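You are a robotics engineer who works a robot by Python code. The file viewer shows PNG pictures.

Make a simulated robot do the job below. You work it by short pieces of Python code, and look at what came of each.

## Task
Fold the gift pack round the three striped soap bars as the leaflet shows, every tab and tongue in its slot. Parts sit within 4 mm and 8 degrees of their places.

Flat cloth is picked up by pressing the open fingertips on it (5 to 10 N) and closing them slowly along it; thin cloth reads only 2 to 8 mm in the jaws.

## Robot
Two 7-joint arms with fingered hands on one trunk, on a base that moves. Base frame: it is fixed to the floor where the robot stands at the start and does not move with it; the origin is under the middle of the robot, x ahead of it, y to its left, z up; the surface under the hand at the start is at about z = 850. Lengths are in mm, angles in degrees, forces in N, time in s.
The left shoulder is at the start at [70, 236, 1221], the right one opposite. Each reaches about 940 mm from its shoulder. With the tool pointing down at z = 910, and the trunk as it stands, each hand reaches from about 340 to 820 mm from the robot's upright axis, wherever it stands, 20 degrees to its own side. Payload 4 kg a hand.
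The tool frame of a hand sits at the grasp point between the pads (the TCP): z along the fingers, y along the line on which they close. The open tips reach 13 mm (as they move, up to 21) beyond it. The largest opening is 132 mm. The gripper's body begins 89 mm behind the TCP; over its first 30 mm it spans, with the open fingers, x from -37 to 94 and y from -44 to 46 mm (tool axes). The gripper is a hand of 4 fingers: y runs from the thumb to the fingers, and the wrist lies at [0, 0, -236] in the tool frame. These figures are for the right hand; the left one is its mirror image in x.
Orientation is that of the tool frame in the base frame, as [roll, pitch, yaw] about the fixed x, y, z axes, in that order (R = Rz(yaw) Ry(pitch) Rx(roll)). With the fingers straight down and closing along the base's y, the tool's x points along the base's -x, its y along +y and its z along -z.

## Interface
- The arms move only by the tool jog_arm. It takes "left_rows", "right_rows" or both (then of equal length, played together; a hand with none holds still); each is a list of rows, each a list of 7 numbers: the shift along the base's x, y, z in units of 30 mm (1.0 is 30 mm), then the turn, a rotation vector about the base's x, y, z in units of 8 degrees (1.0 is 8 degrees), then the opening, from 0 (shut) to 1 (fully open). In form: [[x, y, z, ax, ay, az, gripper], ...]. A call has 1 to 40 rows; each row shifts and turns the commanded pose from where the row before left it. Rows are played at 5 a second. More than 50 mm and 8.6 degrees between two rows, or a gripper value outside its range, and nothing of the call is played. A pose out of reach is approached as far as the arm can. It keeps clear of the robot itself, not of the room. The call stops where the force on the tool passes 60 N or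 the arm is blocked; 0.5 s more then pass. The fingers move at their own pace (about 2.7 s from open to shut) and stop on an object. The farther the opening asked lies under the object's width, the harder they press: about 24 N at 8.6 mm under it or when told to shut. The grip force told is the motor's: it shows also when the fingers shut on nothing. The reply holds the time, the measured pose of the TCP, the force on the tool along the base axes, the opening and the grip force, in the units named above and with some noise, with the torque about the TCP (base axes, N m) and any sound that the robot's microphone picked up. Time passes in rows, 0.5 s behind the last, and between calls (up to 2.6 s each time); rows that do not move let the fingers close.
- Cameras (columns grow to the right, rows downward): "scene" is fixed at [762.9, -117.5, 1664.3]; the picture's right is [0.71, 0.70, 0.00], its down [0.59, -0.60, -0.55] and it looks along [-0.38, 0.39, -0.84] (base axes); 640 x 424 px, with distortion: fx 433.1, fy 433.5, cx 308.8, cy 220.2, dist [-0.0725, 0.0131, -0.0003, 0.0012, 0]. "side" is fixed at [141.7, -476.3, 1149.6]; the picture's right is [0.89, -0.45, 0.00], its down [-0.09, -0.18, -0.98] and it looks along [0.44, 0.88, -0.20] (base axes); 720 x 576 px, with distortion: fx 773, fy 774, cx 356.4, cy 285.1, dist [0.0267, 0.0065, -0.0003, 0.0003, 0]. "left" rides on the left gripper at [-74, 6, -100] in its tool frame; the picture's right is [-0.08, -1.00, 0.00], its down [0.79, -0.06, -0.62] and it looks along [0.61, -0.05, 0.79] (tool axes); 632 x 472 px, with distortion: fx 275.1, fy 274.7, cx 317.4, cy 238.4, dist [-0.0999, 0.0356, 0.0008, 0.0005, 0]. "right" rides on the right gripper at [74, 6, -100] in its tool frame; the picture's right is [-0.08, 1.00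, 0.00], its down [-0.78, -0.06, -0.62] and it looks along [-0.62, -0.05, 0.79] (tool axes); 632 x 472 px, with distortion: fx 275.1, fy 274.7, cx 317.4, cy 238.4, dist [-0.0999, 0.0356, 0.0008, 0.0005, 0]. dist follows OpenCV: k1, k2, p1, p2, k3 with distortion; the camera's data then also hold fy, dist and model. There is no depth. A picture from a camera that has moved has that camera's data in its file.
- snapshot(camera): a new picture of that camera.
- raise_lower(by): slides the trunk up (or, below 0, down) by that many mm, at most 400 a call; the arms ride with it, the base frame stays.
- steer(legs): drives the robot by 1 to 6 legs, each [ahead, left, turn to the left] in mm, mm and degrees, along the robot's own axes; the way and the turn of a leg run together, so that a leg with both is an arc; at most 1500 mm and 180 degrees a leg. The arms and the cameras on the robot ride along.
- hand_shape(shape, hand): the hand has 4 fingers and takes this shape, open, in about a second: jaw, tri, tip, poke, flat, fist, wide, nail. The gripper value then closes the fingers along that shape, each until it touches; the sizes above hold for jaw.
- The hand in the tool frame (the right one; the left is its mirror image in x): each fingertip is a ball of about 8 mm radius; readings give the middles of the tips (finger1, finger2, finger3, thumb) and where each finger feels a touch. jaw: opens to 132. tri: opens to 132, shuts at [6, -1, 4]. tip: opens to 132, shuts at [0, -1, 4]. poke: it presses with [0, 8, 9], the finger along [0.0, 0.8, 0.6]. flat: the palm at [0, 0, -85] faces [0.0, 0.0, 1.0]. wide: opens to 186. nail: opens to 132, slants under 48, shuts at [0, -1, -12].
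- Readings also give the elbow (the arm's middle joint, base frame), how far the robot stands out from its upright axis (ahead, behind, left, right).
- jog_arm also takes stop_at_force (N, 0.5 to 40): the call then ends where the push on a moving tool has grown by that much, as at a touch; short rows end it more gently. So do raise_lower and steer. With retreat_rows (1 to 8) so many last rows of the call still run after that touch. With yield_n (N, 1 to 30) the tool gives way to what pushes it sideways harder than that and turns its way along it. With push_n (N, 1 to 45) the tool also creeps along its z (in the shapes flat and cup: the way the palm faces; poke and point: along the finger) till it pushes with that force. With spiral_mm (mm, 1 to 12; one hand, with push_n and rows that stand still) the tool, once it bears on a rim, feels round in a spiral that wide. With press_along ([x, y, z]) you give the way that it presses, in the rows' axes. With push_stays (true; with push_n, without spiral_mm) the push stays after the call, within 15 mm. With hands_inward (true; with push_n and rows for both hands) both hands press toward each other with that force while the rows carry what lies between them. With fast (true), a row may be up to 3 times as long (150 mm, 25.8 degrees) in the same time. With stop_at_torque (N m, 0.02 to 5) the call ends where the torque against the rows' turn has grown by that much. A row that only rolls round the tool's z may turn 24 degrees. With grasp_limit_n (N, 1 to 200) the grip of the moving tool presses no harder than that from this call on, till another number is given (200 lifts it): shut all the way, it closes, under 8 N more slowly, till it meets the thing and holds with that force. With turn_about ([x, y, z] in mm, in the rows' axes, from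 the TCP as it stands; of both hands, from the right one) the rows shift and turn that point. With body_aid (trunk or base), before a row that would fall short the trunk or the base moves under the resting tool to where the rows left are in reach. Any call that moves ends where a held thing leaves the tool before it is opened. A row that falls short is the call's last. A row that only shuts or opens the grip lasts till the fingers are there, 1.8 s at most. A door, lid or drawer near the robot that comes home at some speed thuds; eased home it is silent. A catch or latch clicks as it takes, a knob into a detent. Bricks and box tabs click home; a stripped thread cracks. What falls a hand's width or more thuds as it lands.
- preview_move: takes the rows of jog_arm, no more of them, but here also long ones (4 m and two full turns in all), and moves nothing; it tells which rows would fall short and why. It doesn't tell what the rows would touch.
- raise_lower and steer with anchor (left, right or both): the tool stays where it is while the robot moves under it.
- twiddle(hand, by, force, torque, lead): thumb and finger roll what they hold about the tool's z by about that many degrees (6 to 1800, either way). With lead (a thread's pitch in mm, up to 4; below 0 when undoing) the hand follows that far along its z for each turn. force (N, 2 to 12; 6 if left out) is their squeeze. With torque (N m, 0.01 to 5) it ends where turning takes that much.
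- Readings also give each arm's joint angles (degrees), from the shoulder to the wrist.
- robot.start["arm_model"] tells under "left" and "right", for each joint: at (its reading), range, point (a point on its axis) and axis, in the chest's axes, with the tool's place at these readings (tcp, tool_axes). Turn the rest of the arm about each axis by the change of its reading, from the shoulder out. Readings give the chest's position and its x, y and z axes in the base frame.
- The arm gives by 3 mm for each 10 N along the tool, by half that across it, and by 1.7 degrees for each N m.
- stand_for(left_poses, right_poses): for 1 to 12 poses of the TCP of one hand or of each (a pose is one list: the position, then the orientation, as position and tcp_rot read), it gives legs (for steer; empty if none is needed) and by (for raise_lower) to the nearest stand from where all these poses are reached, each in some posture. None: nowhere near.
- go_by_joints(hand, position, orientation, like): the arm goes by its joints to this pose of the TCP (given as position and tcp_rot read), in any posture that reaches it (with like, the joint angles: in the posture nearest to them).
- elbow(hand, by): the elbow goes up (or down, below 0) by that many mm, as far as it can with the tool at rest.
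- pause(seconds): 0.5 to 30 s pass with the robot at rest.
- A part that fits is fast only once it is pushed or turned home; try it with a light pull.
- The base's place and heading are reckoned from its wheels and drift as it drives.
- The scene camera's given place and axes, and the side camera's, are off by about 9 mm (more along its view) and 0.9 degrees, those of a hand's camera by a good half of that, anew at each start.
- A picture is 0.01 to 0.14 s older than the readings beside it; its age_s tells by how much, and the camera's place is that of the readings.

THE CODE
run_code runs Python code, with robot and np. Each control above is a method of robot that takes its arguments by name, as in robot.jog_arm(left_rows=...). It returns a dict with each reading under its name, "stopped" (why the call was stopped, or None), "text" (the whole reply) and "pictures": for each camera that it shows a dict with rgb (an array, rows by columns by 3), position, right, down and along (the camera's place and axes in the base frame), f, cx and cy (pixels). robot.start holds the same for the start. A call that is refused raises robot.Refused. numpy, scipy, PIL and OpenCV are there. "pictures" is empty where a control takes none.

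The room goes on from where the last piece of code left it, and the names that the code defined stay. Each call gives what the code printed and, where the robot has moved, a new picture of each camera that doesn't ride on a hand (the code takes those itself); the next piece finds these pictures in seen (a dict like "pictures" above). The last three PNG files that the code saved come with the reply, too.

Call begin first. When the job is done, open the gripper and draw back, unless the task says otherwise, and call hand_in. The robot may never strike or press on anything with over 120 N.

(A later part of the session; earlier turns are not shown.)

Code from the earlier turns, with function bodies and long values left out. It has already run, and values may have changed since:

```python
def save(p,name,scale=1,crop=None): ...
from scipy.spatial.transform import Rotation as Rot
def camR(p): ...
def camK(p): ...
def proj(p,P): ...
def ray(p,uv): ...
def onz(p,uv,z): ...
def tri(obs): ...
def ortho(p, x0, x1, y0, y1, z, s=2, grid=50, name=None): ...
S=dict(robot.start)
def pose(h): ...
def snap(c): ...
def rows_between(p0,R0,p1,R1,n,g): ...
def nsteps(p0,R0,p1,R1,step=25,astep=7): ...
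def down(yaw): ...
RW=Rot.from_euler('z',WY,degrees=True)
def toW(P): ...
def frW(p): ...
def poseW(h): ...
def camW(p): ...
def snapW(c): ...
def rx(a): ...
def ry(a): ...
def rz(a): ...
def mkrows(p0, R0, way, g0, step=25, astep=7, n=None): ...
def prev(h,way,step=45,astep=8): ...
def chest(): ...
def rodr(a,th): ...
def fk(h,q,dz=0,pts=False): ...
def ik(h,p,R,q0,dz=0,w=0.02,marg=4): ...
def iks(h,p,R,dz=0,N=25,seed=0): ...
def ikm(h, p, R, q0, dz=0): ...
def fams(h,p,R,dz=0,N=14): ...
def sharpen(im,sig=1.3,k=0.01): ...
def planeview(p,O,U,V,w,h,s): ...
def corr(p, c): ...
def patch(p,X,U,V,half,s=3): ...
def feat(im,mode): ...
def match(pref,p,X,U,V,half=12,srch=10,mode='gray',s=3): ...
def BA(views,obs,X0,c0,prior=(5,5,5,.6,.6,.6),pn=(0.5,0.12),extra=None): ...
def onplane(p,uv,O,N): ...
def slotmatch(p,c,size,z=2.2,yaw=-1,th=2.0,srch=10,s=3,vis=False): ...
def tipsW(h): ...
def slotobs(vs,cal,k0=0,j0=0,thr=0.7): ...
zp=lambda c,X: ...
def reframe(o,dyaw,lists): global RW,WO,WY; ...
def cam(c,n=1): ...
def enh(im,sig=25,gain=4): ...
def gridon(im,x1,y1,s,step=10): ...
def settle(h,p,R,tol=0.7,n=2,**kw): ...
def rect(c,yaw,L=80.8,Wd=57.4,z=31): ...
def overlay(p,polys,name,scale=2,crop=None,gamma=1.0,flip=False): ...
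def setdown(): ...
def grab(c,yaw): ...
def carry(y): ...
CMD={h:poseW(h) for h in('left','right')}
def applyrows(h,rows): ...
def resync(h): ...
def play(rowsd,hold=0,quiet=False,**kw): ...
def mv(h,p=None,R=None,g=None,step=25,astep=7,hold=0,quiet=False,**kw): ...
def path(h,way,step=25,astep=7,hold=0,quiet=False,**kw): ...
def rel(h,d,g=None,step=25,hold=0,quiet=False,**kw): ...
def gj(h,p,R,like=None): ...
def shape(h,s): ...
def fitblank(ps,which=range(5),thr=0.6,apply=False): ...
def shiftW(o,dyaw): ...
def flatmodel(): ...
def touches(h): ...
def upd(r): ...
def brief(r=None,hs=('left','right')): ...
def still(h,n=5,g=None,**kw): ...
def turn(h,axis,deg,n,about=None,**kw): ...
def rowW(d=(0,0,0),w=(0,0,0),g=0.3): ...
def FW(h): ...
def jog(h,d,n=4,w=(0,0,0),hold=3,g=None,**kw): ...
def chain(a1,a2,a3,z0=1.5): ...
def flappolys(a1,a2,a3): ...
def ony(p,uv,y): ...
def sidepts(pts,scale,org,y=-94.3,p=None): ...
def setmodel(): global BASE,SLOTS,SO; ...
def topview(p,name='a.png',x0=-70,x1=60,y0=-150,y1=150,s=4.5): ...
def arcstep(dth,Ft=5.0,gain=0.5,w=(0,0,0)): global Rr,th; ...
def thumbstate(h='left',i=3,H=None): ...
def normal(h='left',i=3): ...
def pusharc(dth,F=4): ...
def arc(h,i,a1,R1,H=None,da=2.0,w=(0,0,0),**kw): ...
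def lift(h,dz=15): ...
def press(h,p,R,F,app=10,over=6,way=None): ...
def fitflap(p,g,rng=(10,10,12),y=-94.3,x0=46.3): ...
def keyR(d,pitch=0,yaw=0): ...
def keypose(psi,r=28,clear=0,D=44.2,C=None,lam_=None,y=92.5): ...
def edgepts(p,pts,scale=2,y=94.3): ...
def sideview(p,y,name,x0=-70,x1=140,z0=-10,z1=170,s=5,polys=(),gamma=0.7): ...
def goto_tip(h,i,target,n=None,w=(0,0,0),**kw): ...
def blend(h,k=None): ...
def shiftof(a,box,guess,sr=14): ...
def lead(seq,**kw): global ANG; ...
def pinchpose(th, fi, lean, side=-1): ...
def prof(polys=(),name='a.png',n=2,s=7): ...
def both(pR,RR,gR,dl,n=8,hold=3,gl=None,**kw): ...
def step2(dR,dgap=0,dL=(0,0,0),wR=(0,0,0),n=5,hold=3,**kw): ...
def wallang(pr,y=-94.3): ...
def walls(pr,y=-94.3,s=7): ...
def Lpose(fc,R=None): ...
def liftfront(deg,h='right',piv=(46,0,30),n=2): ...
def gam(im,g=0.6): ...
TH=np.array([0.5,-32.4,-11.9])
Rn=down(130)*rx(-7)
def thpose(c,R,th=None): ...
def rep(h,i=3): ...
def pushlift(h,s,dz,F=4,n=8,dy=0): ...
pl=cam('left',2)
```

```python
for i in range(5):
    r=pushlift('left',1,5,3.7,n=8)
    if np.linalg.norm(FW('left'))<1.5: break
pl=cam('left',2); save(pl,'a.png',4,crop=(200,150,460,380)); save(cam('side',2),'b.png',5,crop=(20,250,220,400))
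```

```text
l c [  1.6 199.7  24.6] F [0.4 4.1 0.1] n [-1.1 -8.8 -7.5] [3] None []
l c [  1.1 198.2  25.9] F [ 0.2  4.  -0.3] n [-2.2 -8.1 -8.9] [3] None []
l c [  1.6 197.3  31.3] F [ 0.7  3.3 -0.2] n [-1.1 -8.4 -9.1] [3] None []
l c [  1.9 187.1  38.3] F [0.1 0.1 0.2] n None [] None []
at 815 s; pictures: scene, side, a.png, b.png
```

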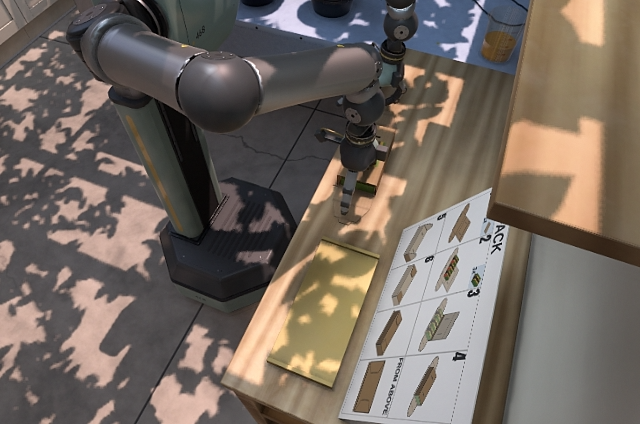

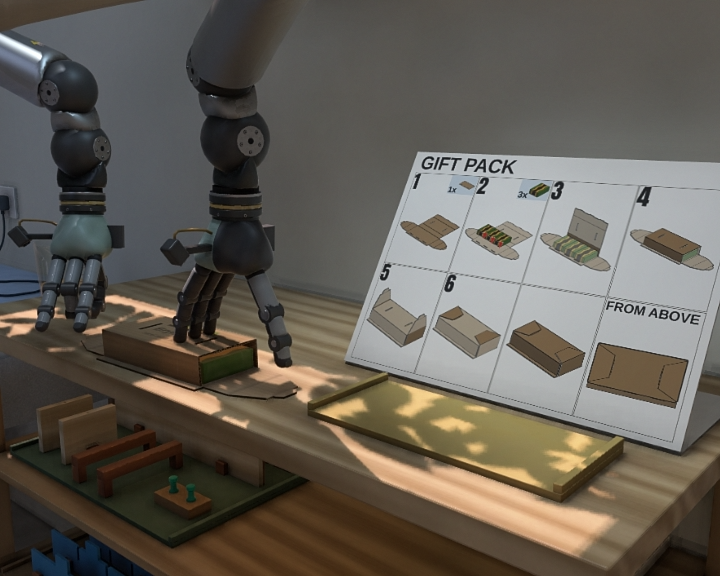

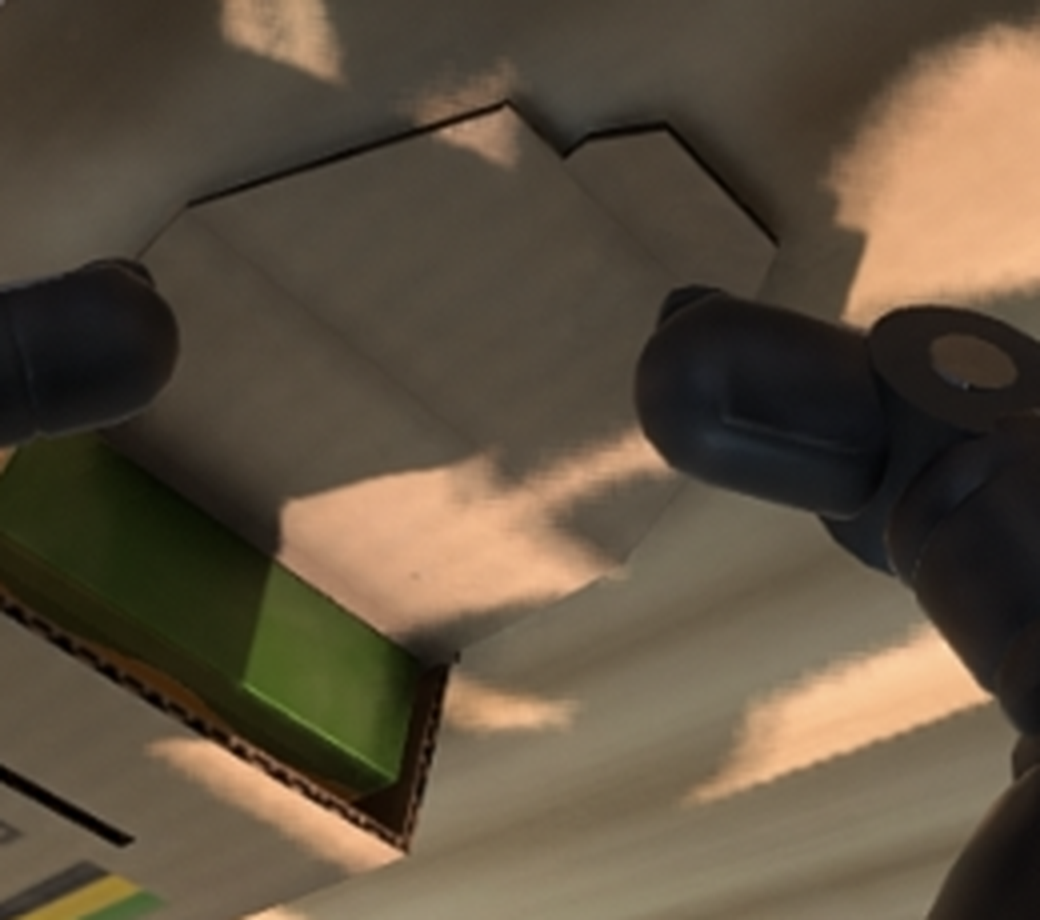

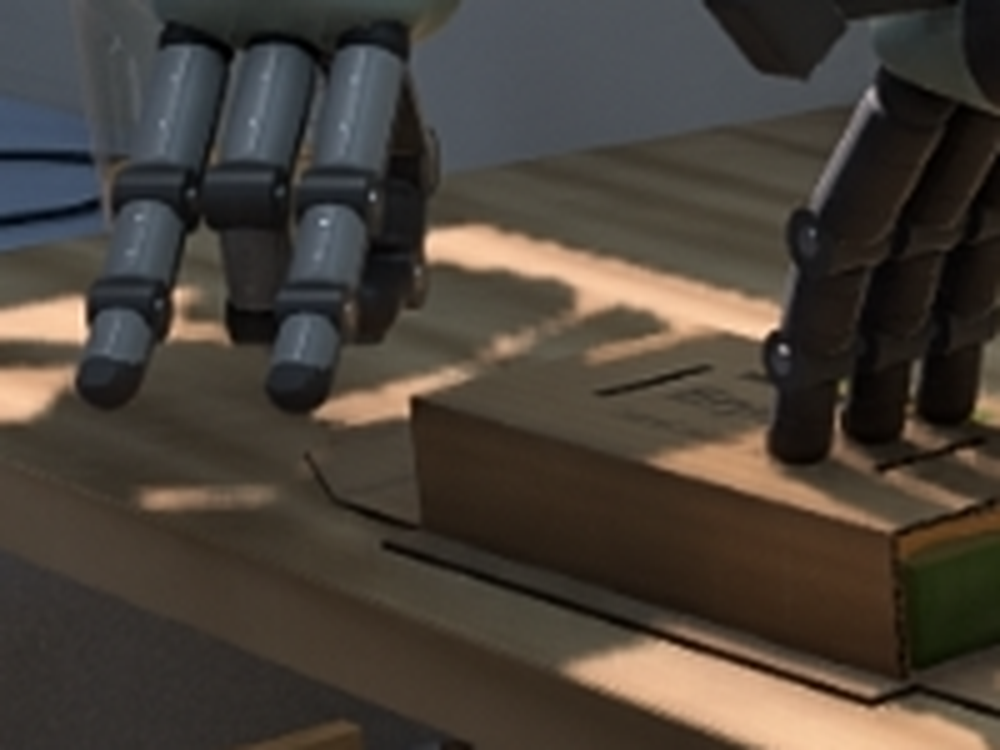

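```python
resync('left')
c0=np.array([3,206,11.])
r=path('left',[(thpose(c0+[0,0,25],Rn),Rn,0.34),(thpose(c0+[0,0,3],Rn),Rn,0.34)],step=8,quiet=True)
r=jog('left',(0,0,-5),n=6,hold=0,stop_at_force=2,quiet=True)
r=still('left',5,push_n=2,press_along=[0,0,-1],quiet=True); rep('left')
pl=cam('left',3); save(pl,'b.png',5,crop=(240,180,420,340))
for i in range(8):
    r=jog('left',(0,-1.5,0),n=2,quiet=True); rep('left')
    if FW('left')[1]>4: break
pl=cam('left',3); save(pl,'a.png',5,crop=(240,180,420,340))
```

```text
l c [  4.1 208.9   8.9] F [0.5 0.3 1.4] n [ -0.5  -0.8 -10. ] [3] None []
l c [  3.2 207.1   9.3] F [0.  1.4 3.6] n [ -0.   -1.4 -11.1] [3] None []
l c [  1.7 204.8   8. ] F [0.1 0.9 2.6] n [-0.1  1.3 -9.7] [3] None []
l c [  2.2 203.    9.9] F [0.1 1.5 4.7] n [-0.3 -0.6 -9.6] [3] None []
l c [  2.5 202.4   9.3] F [-0.1  1.6  4.5] n [ -0.2   0.5 -10.3] [3] None []
l c [  3.1 201.    8.2] F [-0.2  1.8  4.3] n [ -0.2  -0.6 -10. ] [3] None []
l c [  3.  199.8   8.6] F [-0.1  1.8  4.5] n [-0.1  0.5 -9.8] [3] None []
l c [  3.3 199.1   9.8] F [-1.1  3.2  7.2] n [-0.6 -1.6 -9.3] [3] None []
l c [  2.7 198.2   9.4] F [-1.4  6.4  8.2] n [ 0.5 -2.6 -7.5] [3] None []
at 829 s; pictures: scene, side, b.png, a.png
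```

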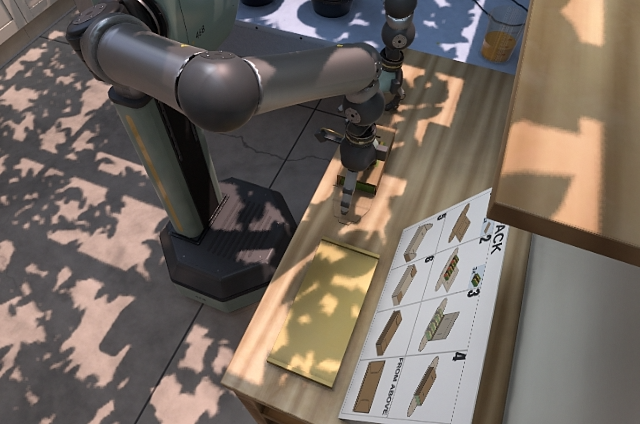

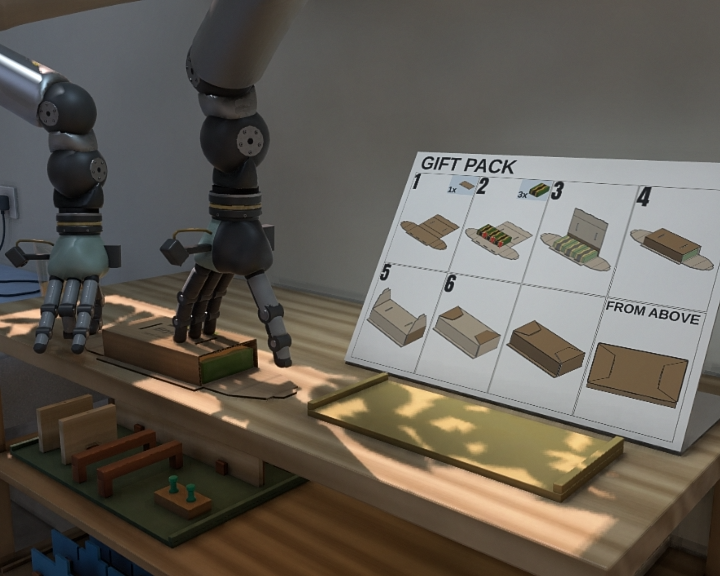

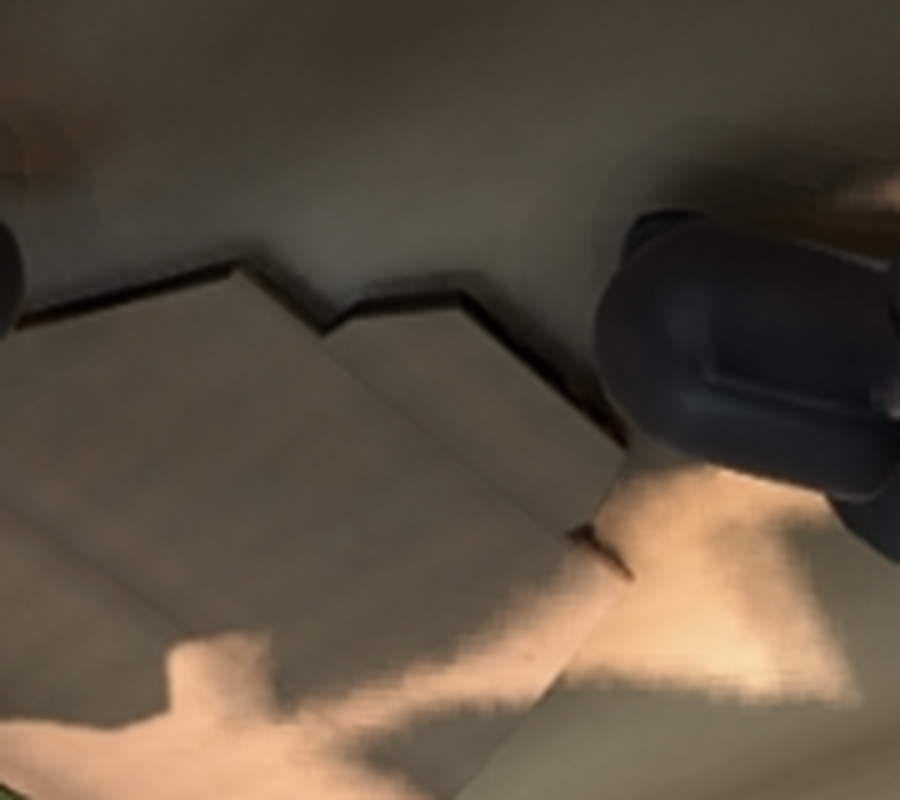

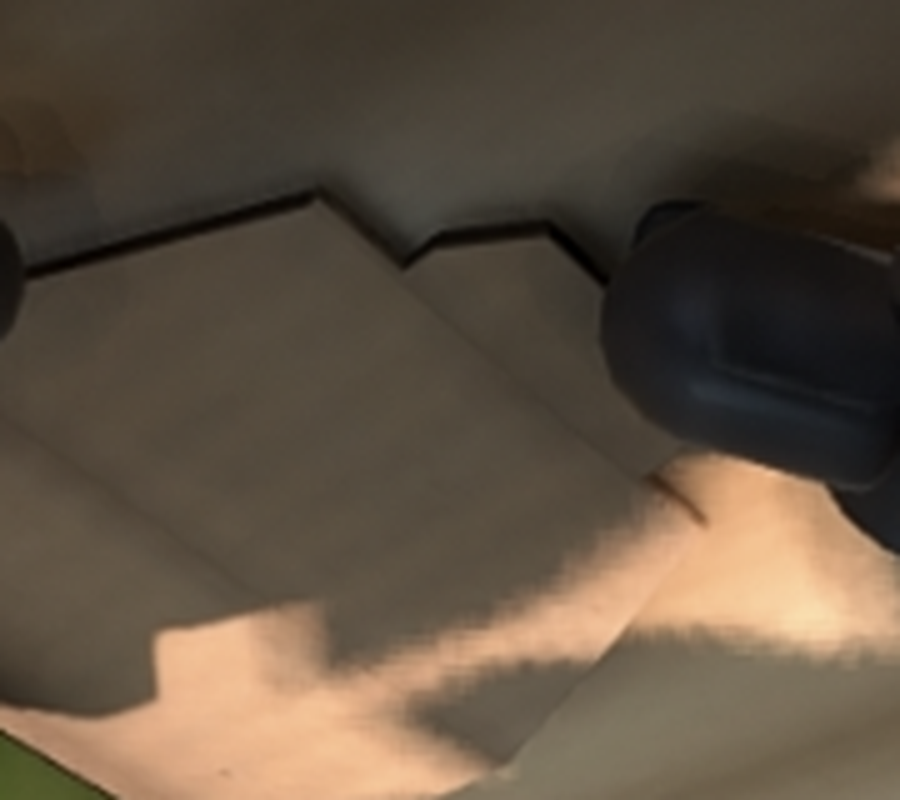

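```python
for i in range(6):
    r=jog('left',(0,-0.1,1.5),n=2,quiet=True); rep('left')
    if FW('left')[2]<-0.1: break
pl=cam('left',3); save(pl,'a.png',5,crop=(240,180,420,340))
```

```text
l c [  1.8 197.6   9.8] F [-0.4  4.8  4.2] n [-0.8 -4.2 -7.8] [3] None []
l c [  1.7 197.6   9.9] F [0.1 4.2 1.3] n [ 0.  -6.  -6.1] [3] None []
l c [  2.2 198.3   9.6] F [0.3 4.2 0.5] n [ 0.4 -7.5 -6.7] [3] None []
l c [  2.2 197.9  11.6] F [ 0.3  4.6 -0.1] n [-0.8 -7.9 -6.7] [3] None []
at 834 s; pictures: scene, side, a.png
```

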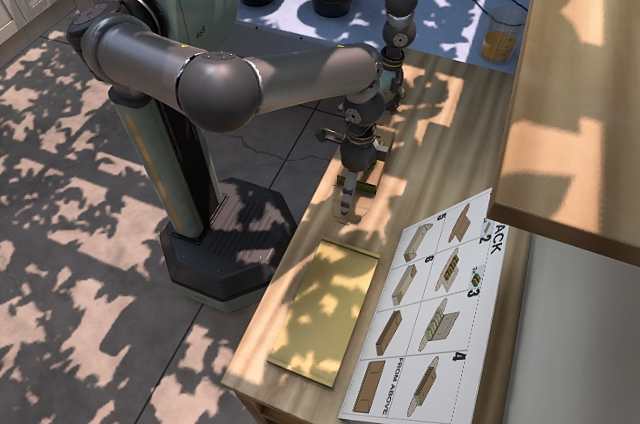

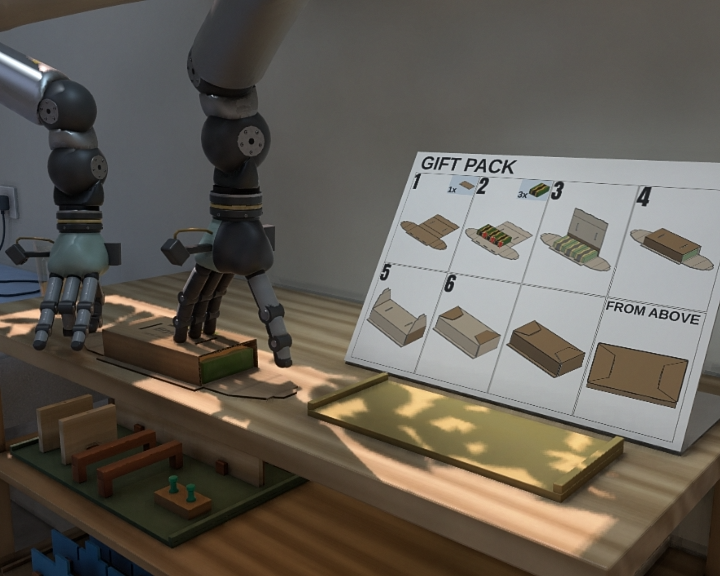

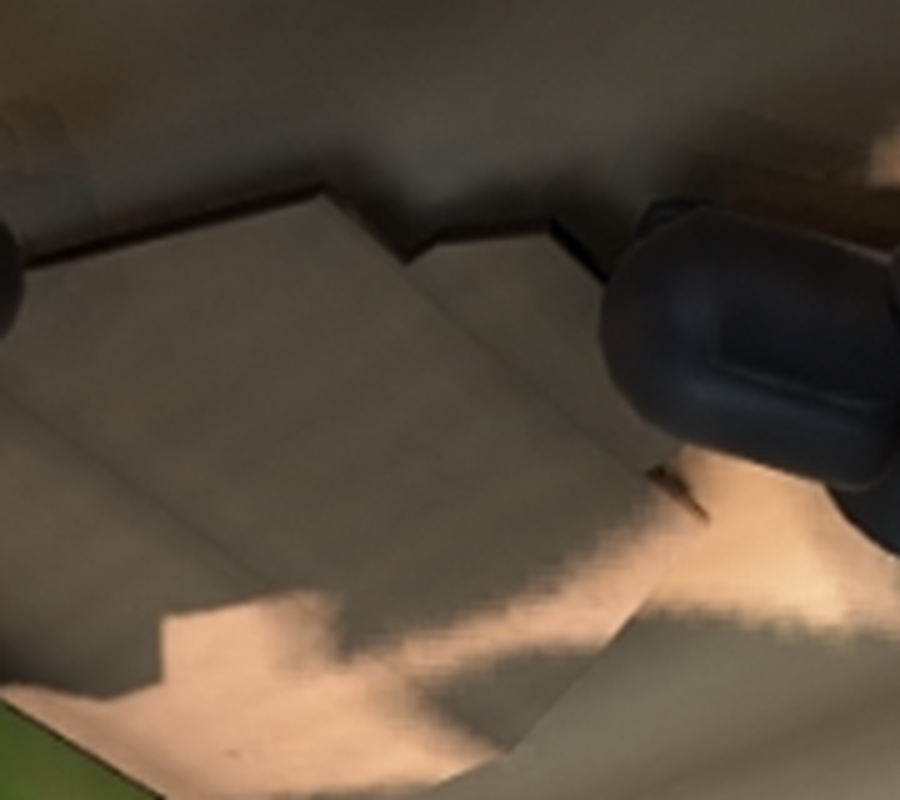

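```python
def pushlift(h,s,dz,F=4,n=8,off=(7,7.5),rot=0):
    c=tipsW(h)[3]+[0,-s*off[0],-off[1]]; d=c[1:]-np.array([s*96,1.5]); er=np.r_[0,d/np.linalg.norm(d)]; et=np.array([0,-s*er[2],s*er[1]])
    p=poseW(h)[0]; w=np.array([s*rot,0,0.]); dd=et*dz+(c+Rot.from_rotvec(w,degrees=True).apply(p-c)-p)
    r=jog(h,dd,n=n,w=w,quiet=True,push_n=F,press_along=[float(x) for x in RW.apply(-er)]); Fv=FW(h)
    print('th %.1f R %.1f Fr %.1f Ft %.1f'%(np.degrees(np.arctan2(d[1],s*d[0])),np.linalg.norm(d),Fv@er,Fv@et),end=' '); rep(h); return r
for i in range(6):
    r=pushlift('left',1,5,3,n=8)
    if np.linalg.norm(FW('left'))<1.0: break
pl=cam('left',2); save(pl,'a.png',4,crop=(200,150,460,380)); save(cam('side',2),'b.png',5,crop=(20,250,220,400))
```

```text
th 1.6 R 94.9 Fr 2.4 Ft -0.1 l c [  1.9 198.2  17.4] F [0.9 2.4 0. ] n [-1.3 -7.6 -7.4] [3] None []
th 5.1 R 95.6 Fr 2.8 Ft -0.8 l c [  1.6 196.7  22.5] F [ 0.8  2.9 -0.5] n [-0.4 -8.2 -7.3] [3] None []
th 8.2 R 94.7 Fr 3.4 Ft -0.6 l c [  1.8 195.9  26. ] F [ 1.4  3.5 -0.1] n [-0.1 -8.  -6.5] [3] None []
th 10.3 R 94.4 Fr 2.6 Ft -0.5 l c [  0.6 194.9  30.3] F [0.6 2.6 0. ] n [-0.1 -8.6 -5.7] [3] None []
th 13.1 R 94.3 Fr 2.6 Ft -0.6 l c [  3.4 192.   36.6] F [-0.7  2.7 -0. ] n [-1.6 -7.2 -5.8] [3] None []
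th 17.2 R 93.2 Fr 2.9 Ft -1.0 l c [  2.5 191.5  39.6] F [ 0.3  3.1 -0.1] n [-1.7 -8.4 -6. ] [3] None []
at 850 s; pictures: scene, side, a.png, b.png
```

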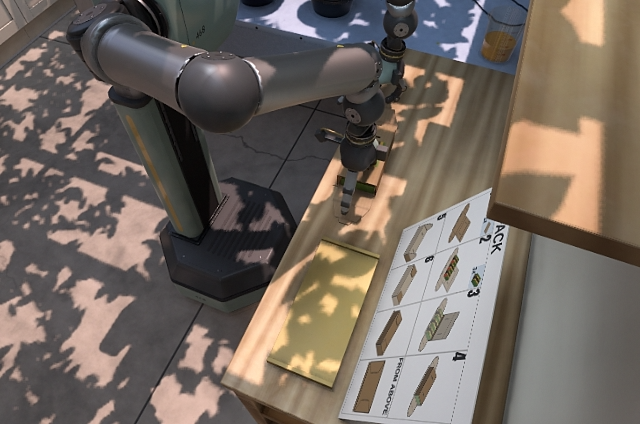

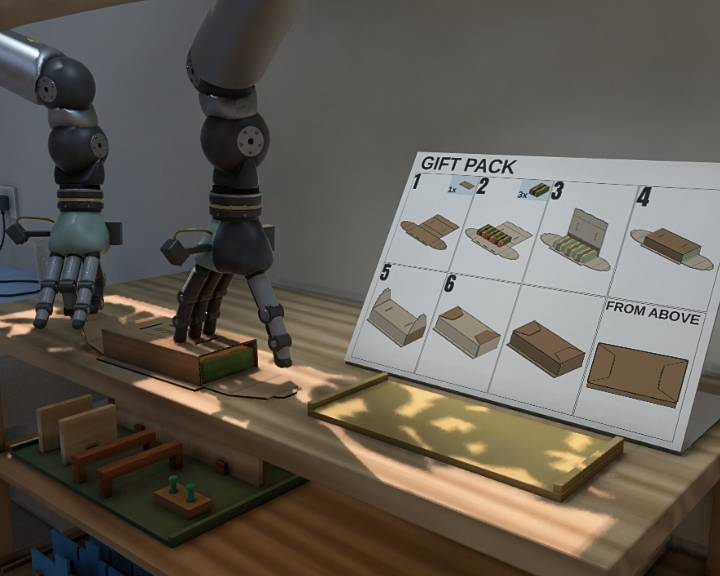

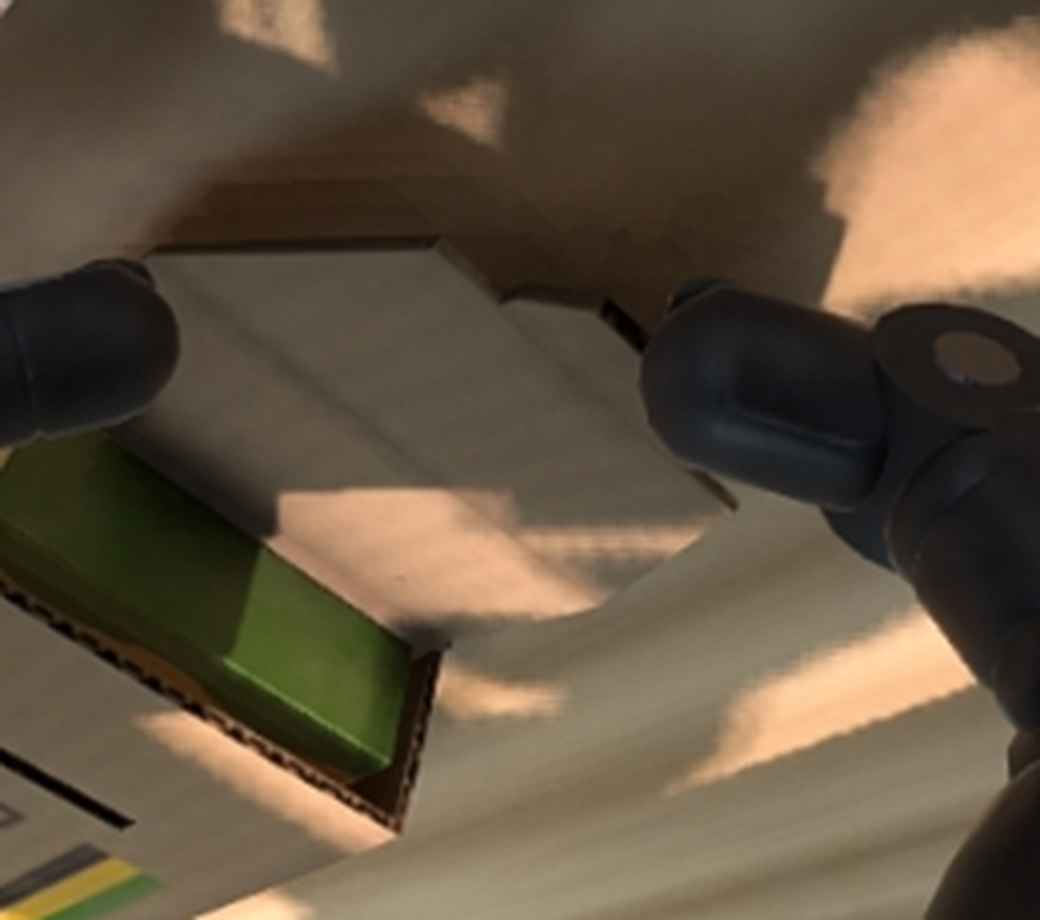

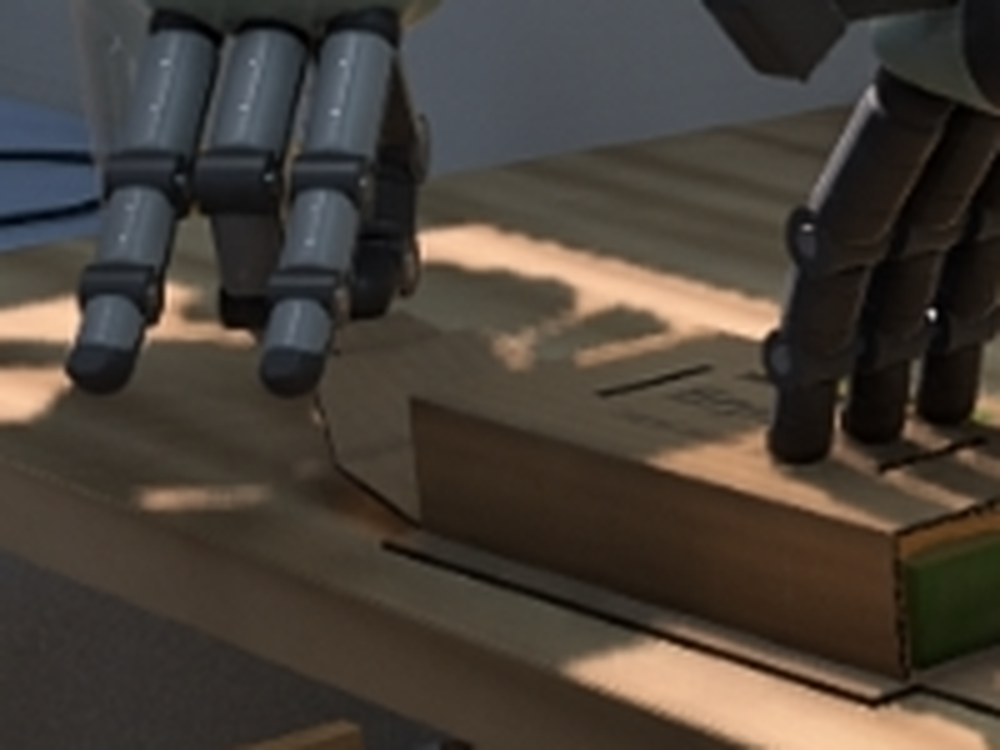

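```python
for i in range(6):
    r=pushlift('left',1,7,2.5,n=8,rot=3.5)
    if np.linalg.norm(FW('left'))<1.0: break
print(tipsW('left').round(1))
pl=cam('left',2); save(pl,'a.png',4,crop=(200,150,460,380)); save(cam('side',2),'b.png',4,crop=(20,200,280,400))
```

```text
th 19.1 R 93.7 Fr 1.8 Ft -0.8 l c [  1.6 187.3  48. ] F [ 0.6  1.9 -0.1] n [-1.1 -7.5 -7.6] [3] None []
th 24.8 R 92.9 Fr 1.9 Ft -0.7 l c [  2.7 184.2  54.1] F [-0.   2.   0.2] n [-2.1 -7.3 -7.3] [3] None []
th 29.1 R 92.8 Fr 2.6 Ft -0.9 l c [  1.7 180.3  61.6] F [0.6 2.7 0.4] n [-1.4 -6.9 -7.1] [3] None []
th 34.2 R 93.5 Fr 1.6 Ft -0.7 l c [  2.5 174.2  69.4] F [-0.5  1.7  0.3] n [ -1.1  -6.1 -10. ] [3] None []
th 40.3 R 93.3 Fr 2.0 Ft -0.6 l c [  1.7 172.1  73.2] F [0.1 2.  0.8] n [-0.9 -6.5 -8.6] [3] None []
th 42.9 R 94.3 Fr 2.2 Ft -0.7 l c [  2.2 165.5  78.6] F [0.5 2.1 0.9] n [-0.2 -5.1 -9.2] [3] None []
[[-113.4   97.7   67.9]
 [ -45.2  125.6   70.7]
 [ -81.4   65.5   54.9]
 [   2.2  165.5   78.6]]
at 865 s; pictures: scene, side, a.png, b.png
```

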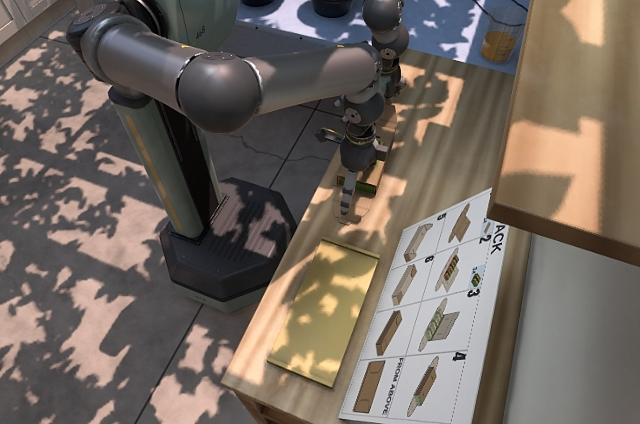

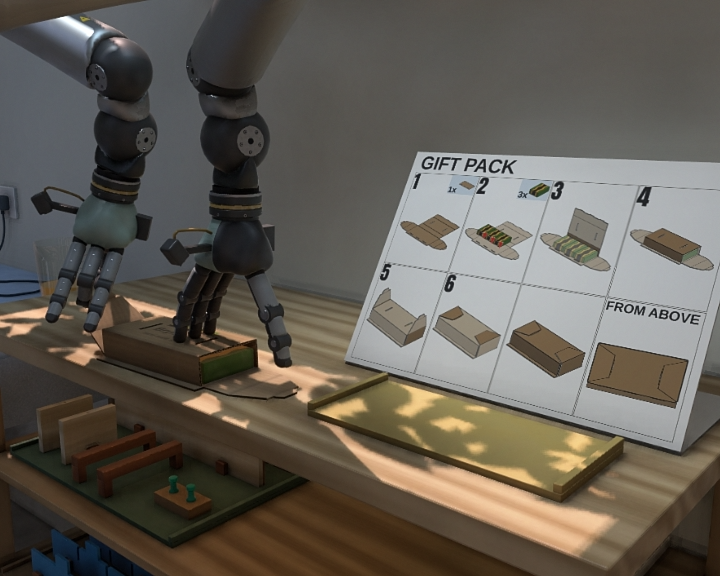

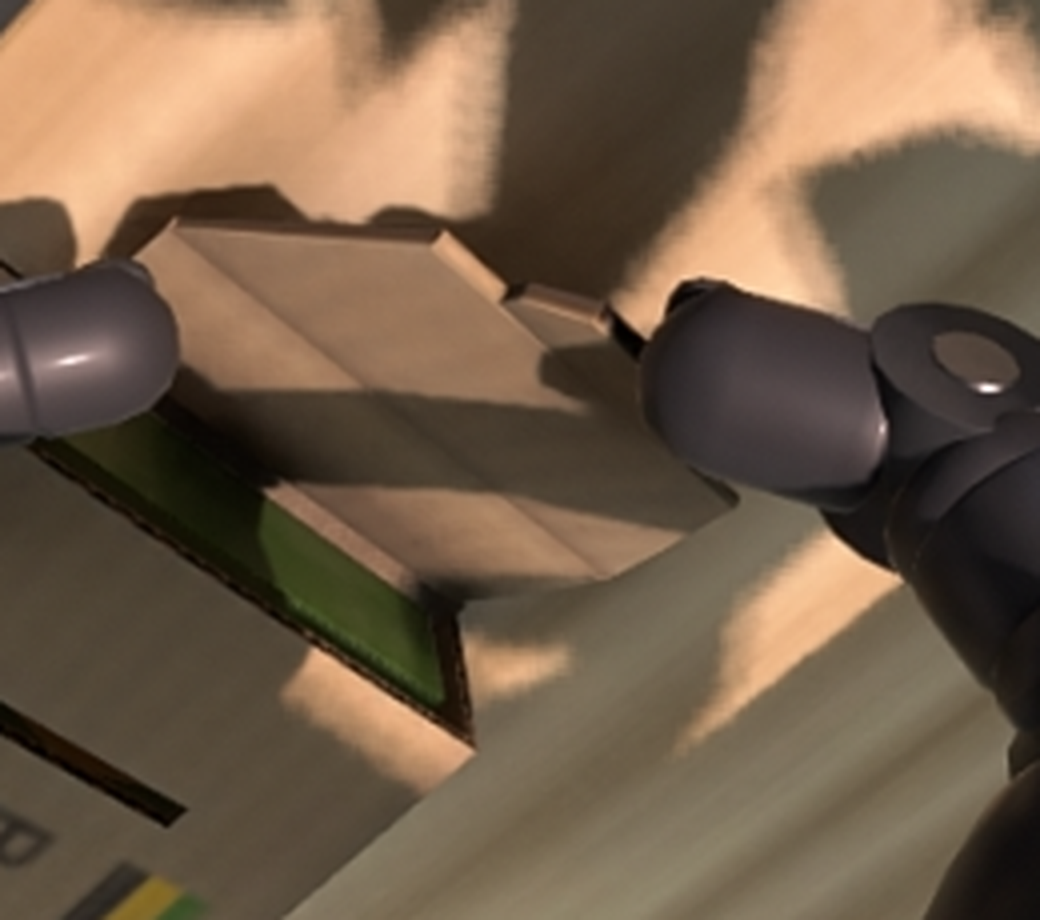

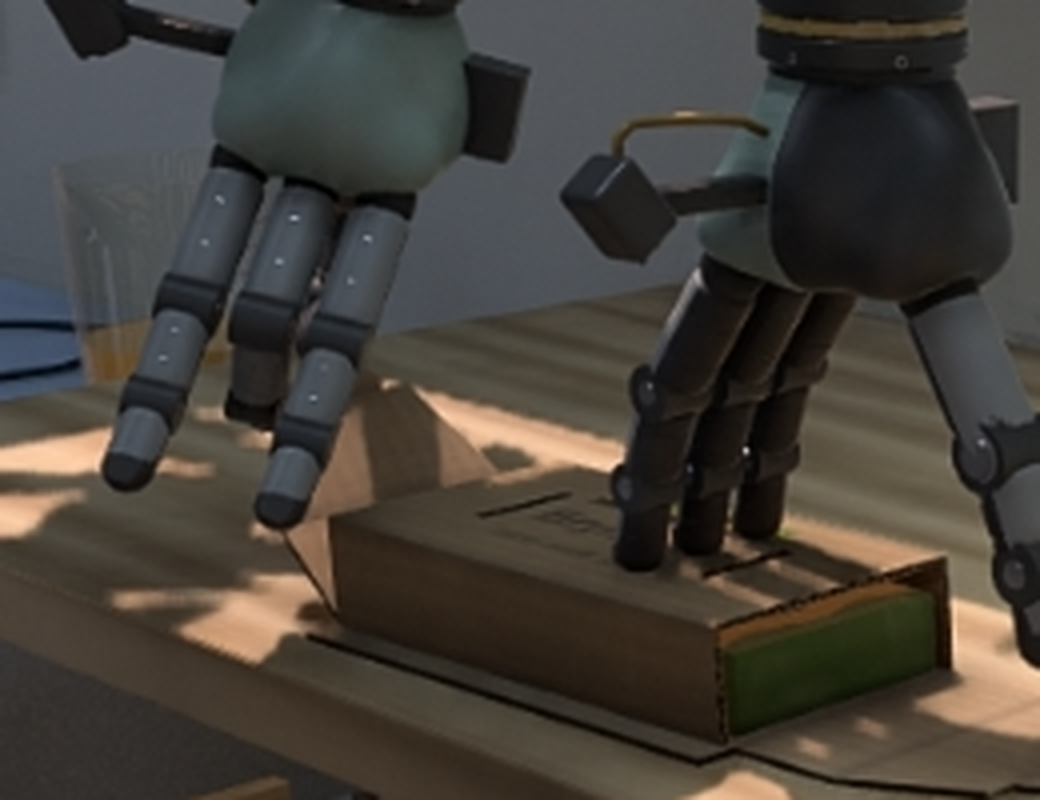

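```python
for i in range(6):
    r=pushlift('left',1,8.5,2.0,n=8,off=(5,12))
    if np.linalg.norm(FW('left'))<0.6: break
print(tipsW('left').round(1))
pl=cam('left',2); save(pl,'a.png',4,crop=(200,150,460,380)); save(cam('side',2),'b.png',4,crop=(20,200,280,400))
```

```text
th 45.3 R 91.7 Fr 2.0 Ft -0.9 l c [  2.2 158.8  84. ] F [0.5 2.  0.8] n [-0.1 -4.8 -8.4] [3] None []
th 50.6 R 91.1 Fr 1.7 Ft -0.8 l c [  1.3 153.2  87.9] F [0.8 1.7 0.8] n [-0.3 -4.3 -9.2] [3] None []
th 54.9 R 90.8 Fr 1.9 Ft -0.8 l c [  1.2 144.2  93.4] F [0.7 1.7 1.2] n [-0.5 -3.9 -9.5] [3] None []
th 61.6 R 90.8 Fr 2.4 Ft -1.0 l c [  1.7 136.4  97. ] F [-1.   2.   1.7] n [-0.3 -4.2 -8.1] [3] None []
th 67.0 R 90.7 Fr 2.9 Ft -0.6 l c [  1.2 127.7 101. ] F [0.5 1.7 2.4] n [ 0.9 -4.7 -8.9] [3] None []
th 73.0 R 91.5 Fr 0.7 Ft -1.1 l c [  3.2 120.1 103. ] F [0.1 1.3 0.3] n [-1.3 -6.  -9.6] [3] None []
[[-112.4   52.    91.8]
 [ -44.3   79.9   94.5]
 [ -80.5   19.8   78.6]
 [   3.2  120.1  103. ]]
at 880 s; pictures: scene, side, a.png, b.png
```

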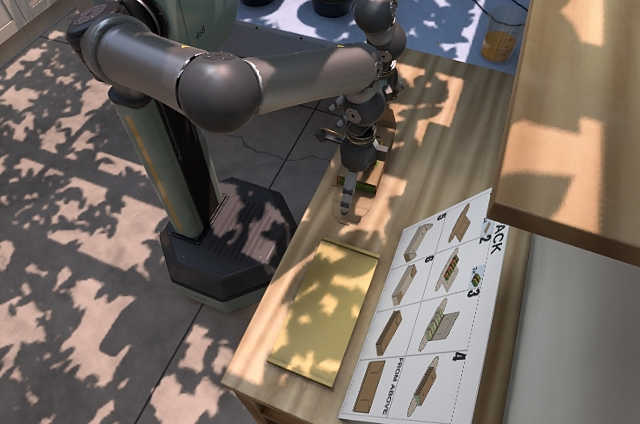

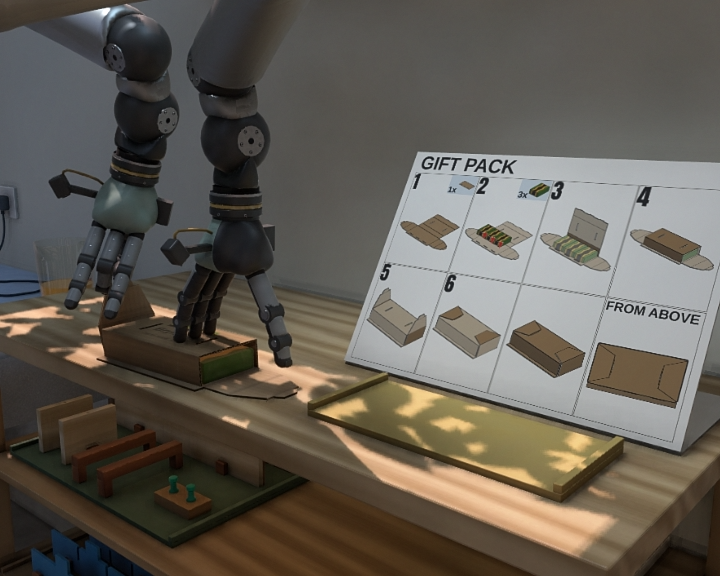

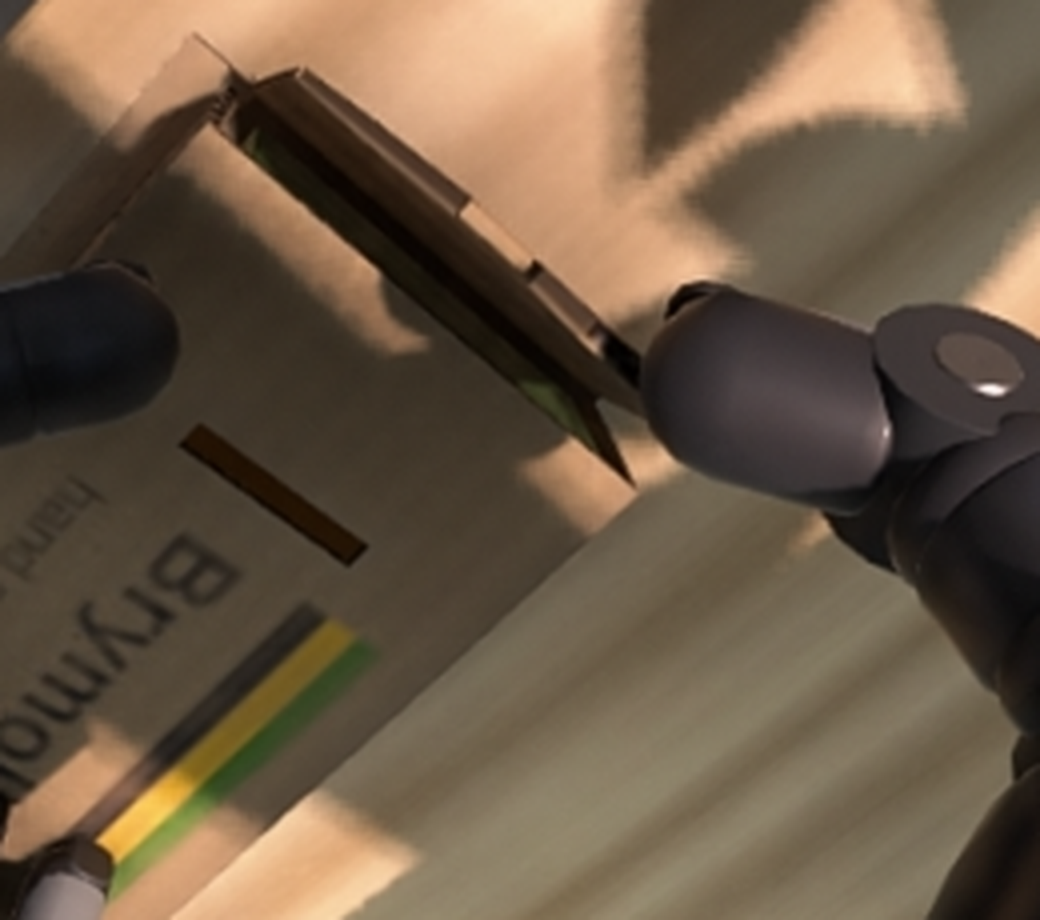

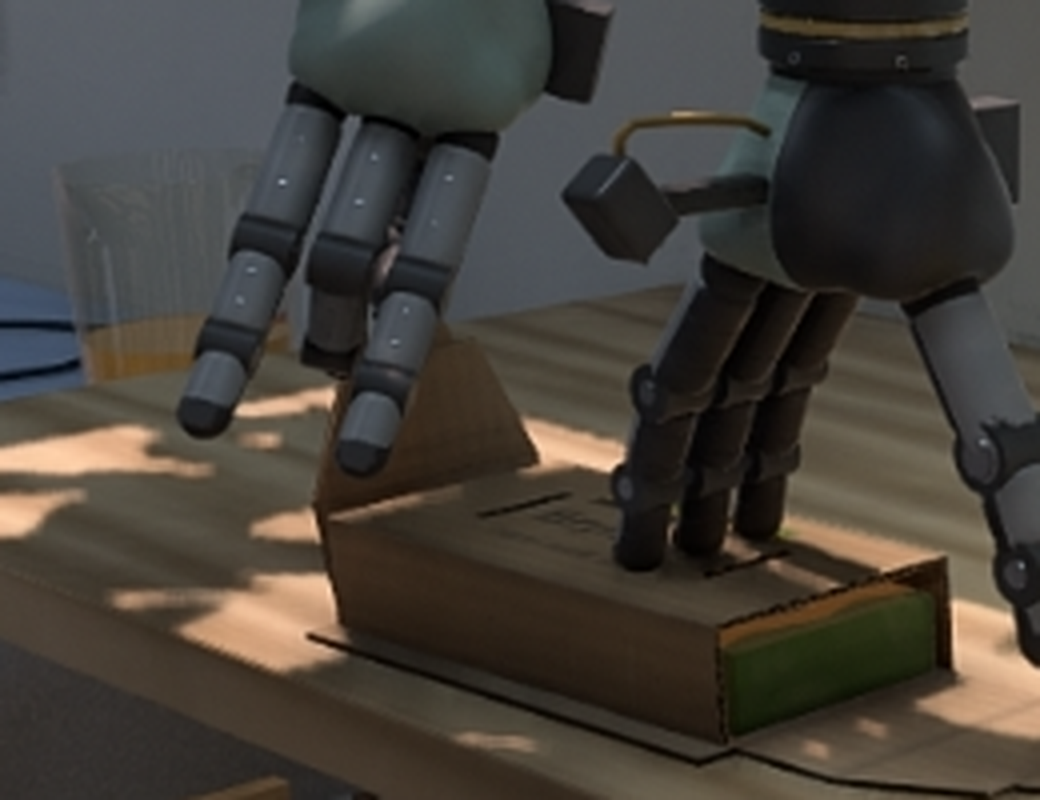

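```python
OY={1:-0.8,-1:0.0}; OX={1:0.5,-1:0.0}
def echain(s,a1,a2,a3):
    P=[np.array([96.3,1.5])]; a=0
    for L,da in((41.7,a1),(42.7,a2),(3.5,a3),(9.1,0)):
        a+=da; P.append(P[-1]+L*np.array([np.cos(np.radians(a)),np.sin(np.radians(a))]))
    P=np.array(P); P[:,0]=s*P[:,0]+OY[s]; return P
def epolys(s,a1,a2,a3):
    P=echain(s,a1,a2,a3); f=lambda x,i:[x+OX[s],P[i][0],P[i][1]]
    return [np.array([f(-45,0),f(-45,1),f(45,1),f(45,0)]),np.array([f(-45,1),f(-26,2),f(26,2),f(45,1)]),np.array([f(-16.2,2),f(-16.2,3),f(-10.5,4),f(10.5,4),f(16.2,3),f(16.2,2)])]
def boxpolys():
    lid=np.array([[-49.3,93.5,41.2],[45.2,93.5,41.2],[45.2,-94.3,41.2],[-49.3,-94.3,41.2]])
    sl=[np.array([[-19.4,y0,41.2],[16.2,y0,41.2],[16.2,y1,41.2],[-19.4,y1,41.2]]) for y0,y1 in((50.8,56.1),(-51.6,-56.9))]
    return [lid]+sl
def onx(p,uv,x):
    from scipy.optimize import least_squares
    r=least_squares(lambda q:proj(p,np.array([x,q[0],q[1]]))-np.array(uv),[CMD['left'][0][1] if p['position'][1]>0 else CMD['right'][0][1],50.]); return r.x
def movept(h,ptool,way,step=4,astep=2,hold=3,**kw):
    # way: list of (point W, R)
    return path(h,[(np.array(c,float)-R.apply(ptool),R,None) for c,R in way],step=step,astep=astep,hold=hold,**kw)
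p,R=CMD['left']; c=p+R.apply(TH); N0=c+[0,-5,-12]; NT=R.inv().apply(N0-p); print(N0)
way=[]
for k,(a,rad) in enumerate(((83,90),(88,89),(93,88.5),(98,88))):
    way.append((np.array([N0[0],96+rad*np.cos(np.radians(a)),1.5+rad*np.sin(np.radians(a))]),rx(-4*(k+1))*R))
r=movept('left',NT,way,stop_at_force=5); rep('left')
pl=cam('left',2); overlay(pl,epolys(1,90,14,8)+boxpolys(),'a.png',4,crop=(200,130,460,380),gamma=0.7); save(cam('side',2),'b.png',4,crop=(20,200,280,400))
```

```text
[  3.3 114.4  90.9]
L [-25.3  72.   88.3] z [  -9    0 -100] y [-76 -65   6] meanF [-0.5  1.5  0.3] gap 47.0 gf 0.0 q [ 114   16 -117  102  -67   23   37]
    touch tool [None, None, None, [5.7, -27.2, -0.9]] W [None, None, None, [-0.9, 85.3, 87.1]]
l c [ 0.9 93.3 96.7] F [-0.5  1.5  0.3] n [-1.8 -7.9 -9.6] [3] None []
at 882 s; pictures: scene, side, a.png, b.png
```

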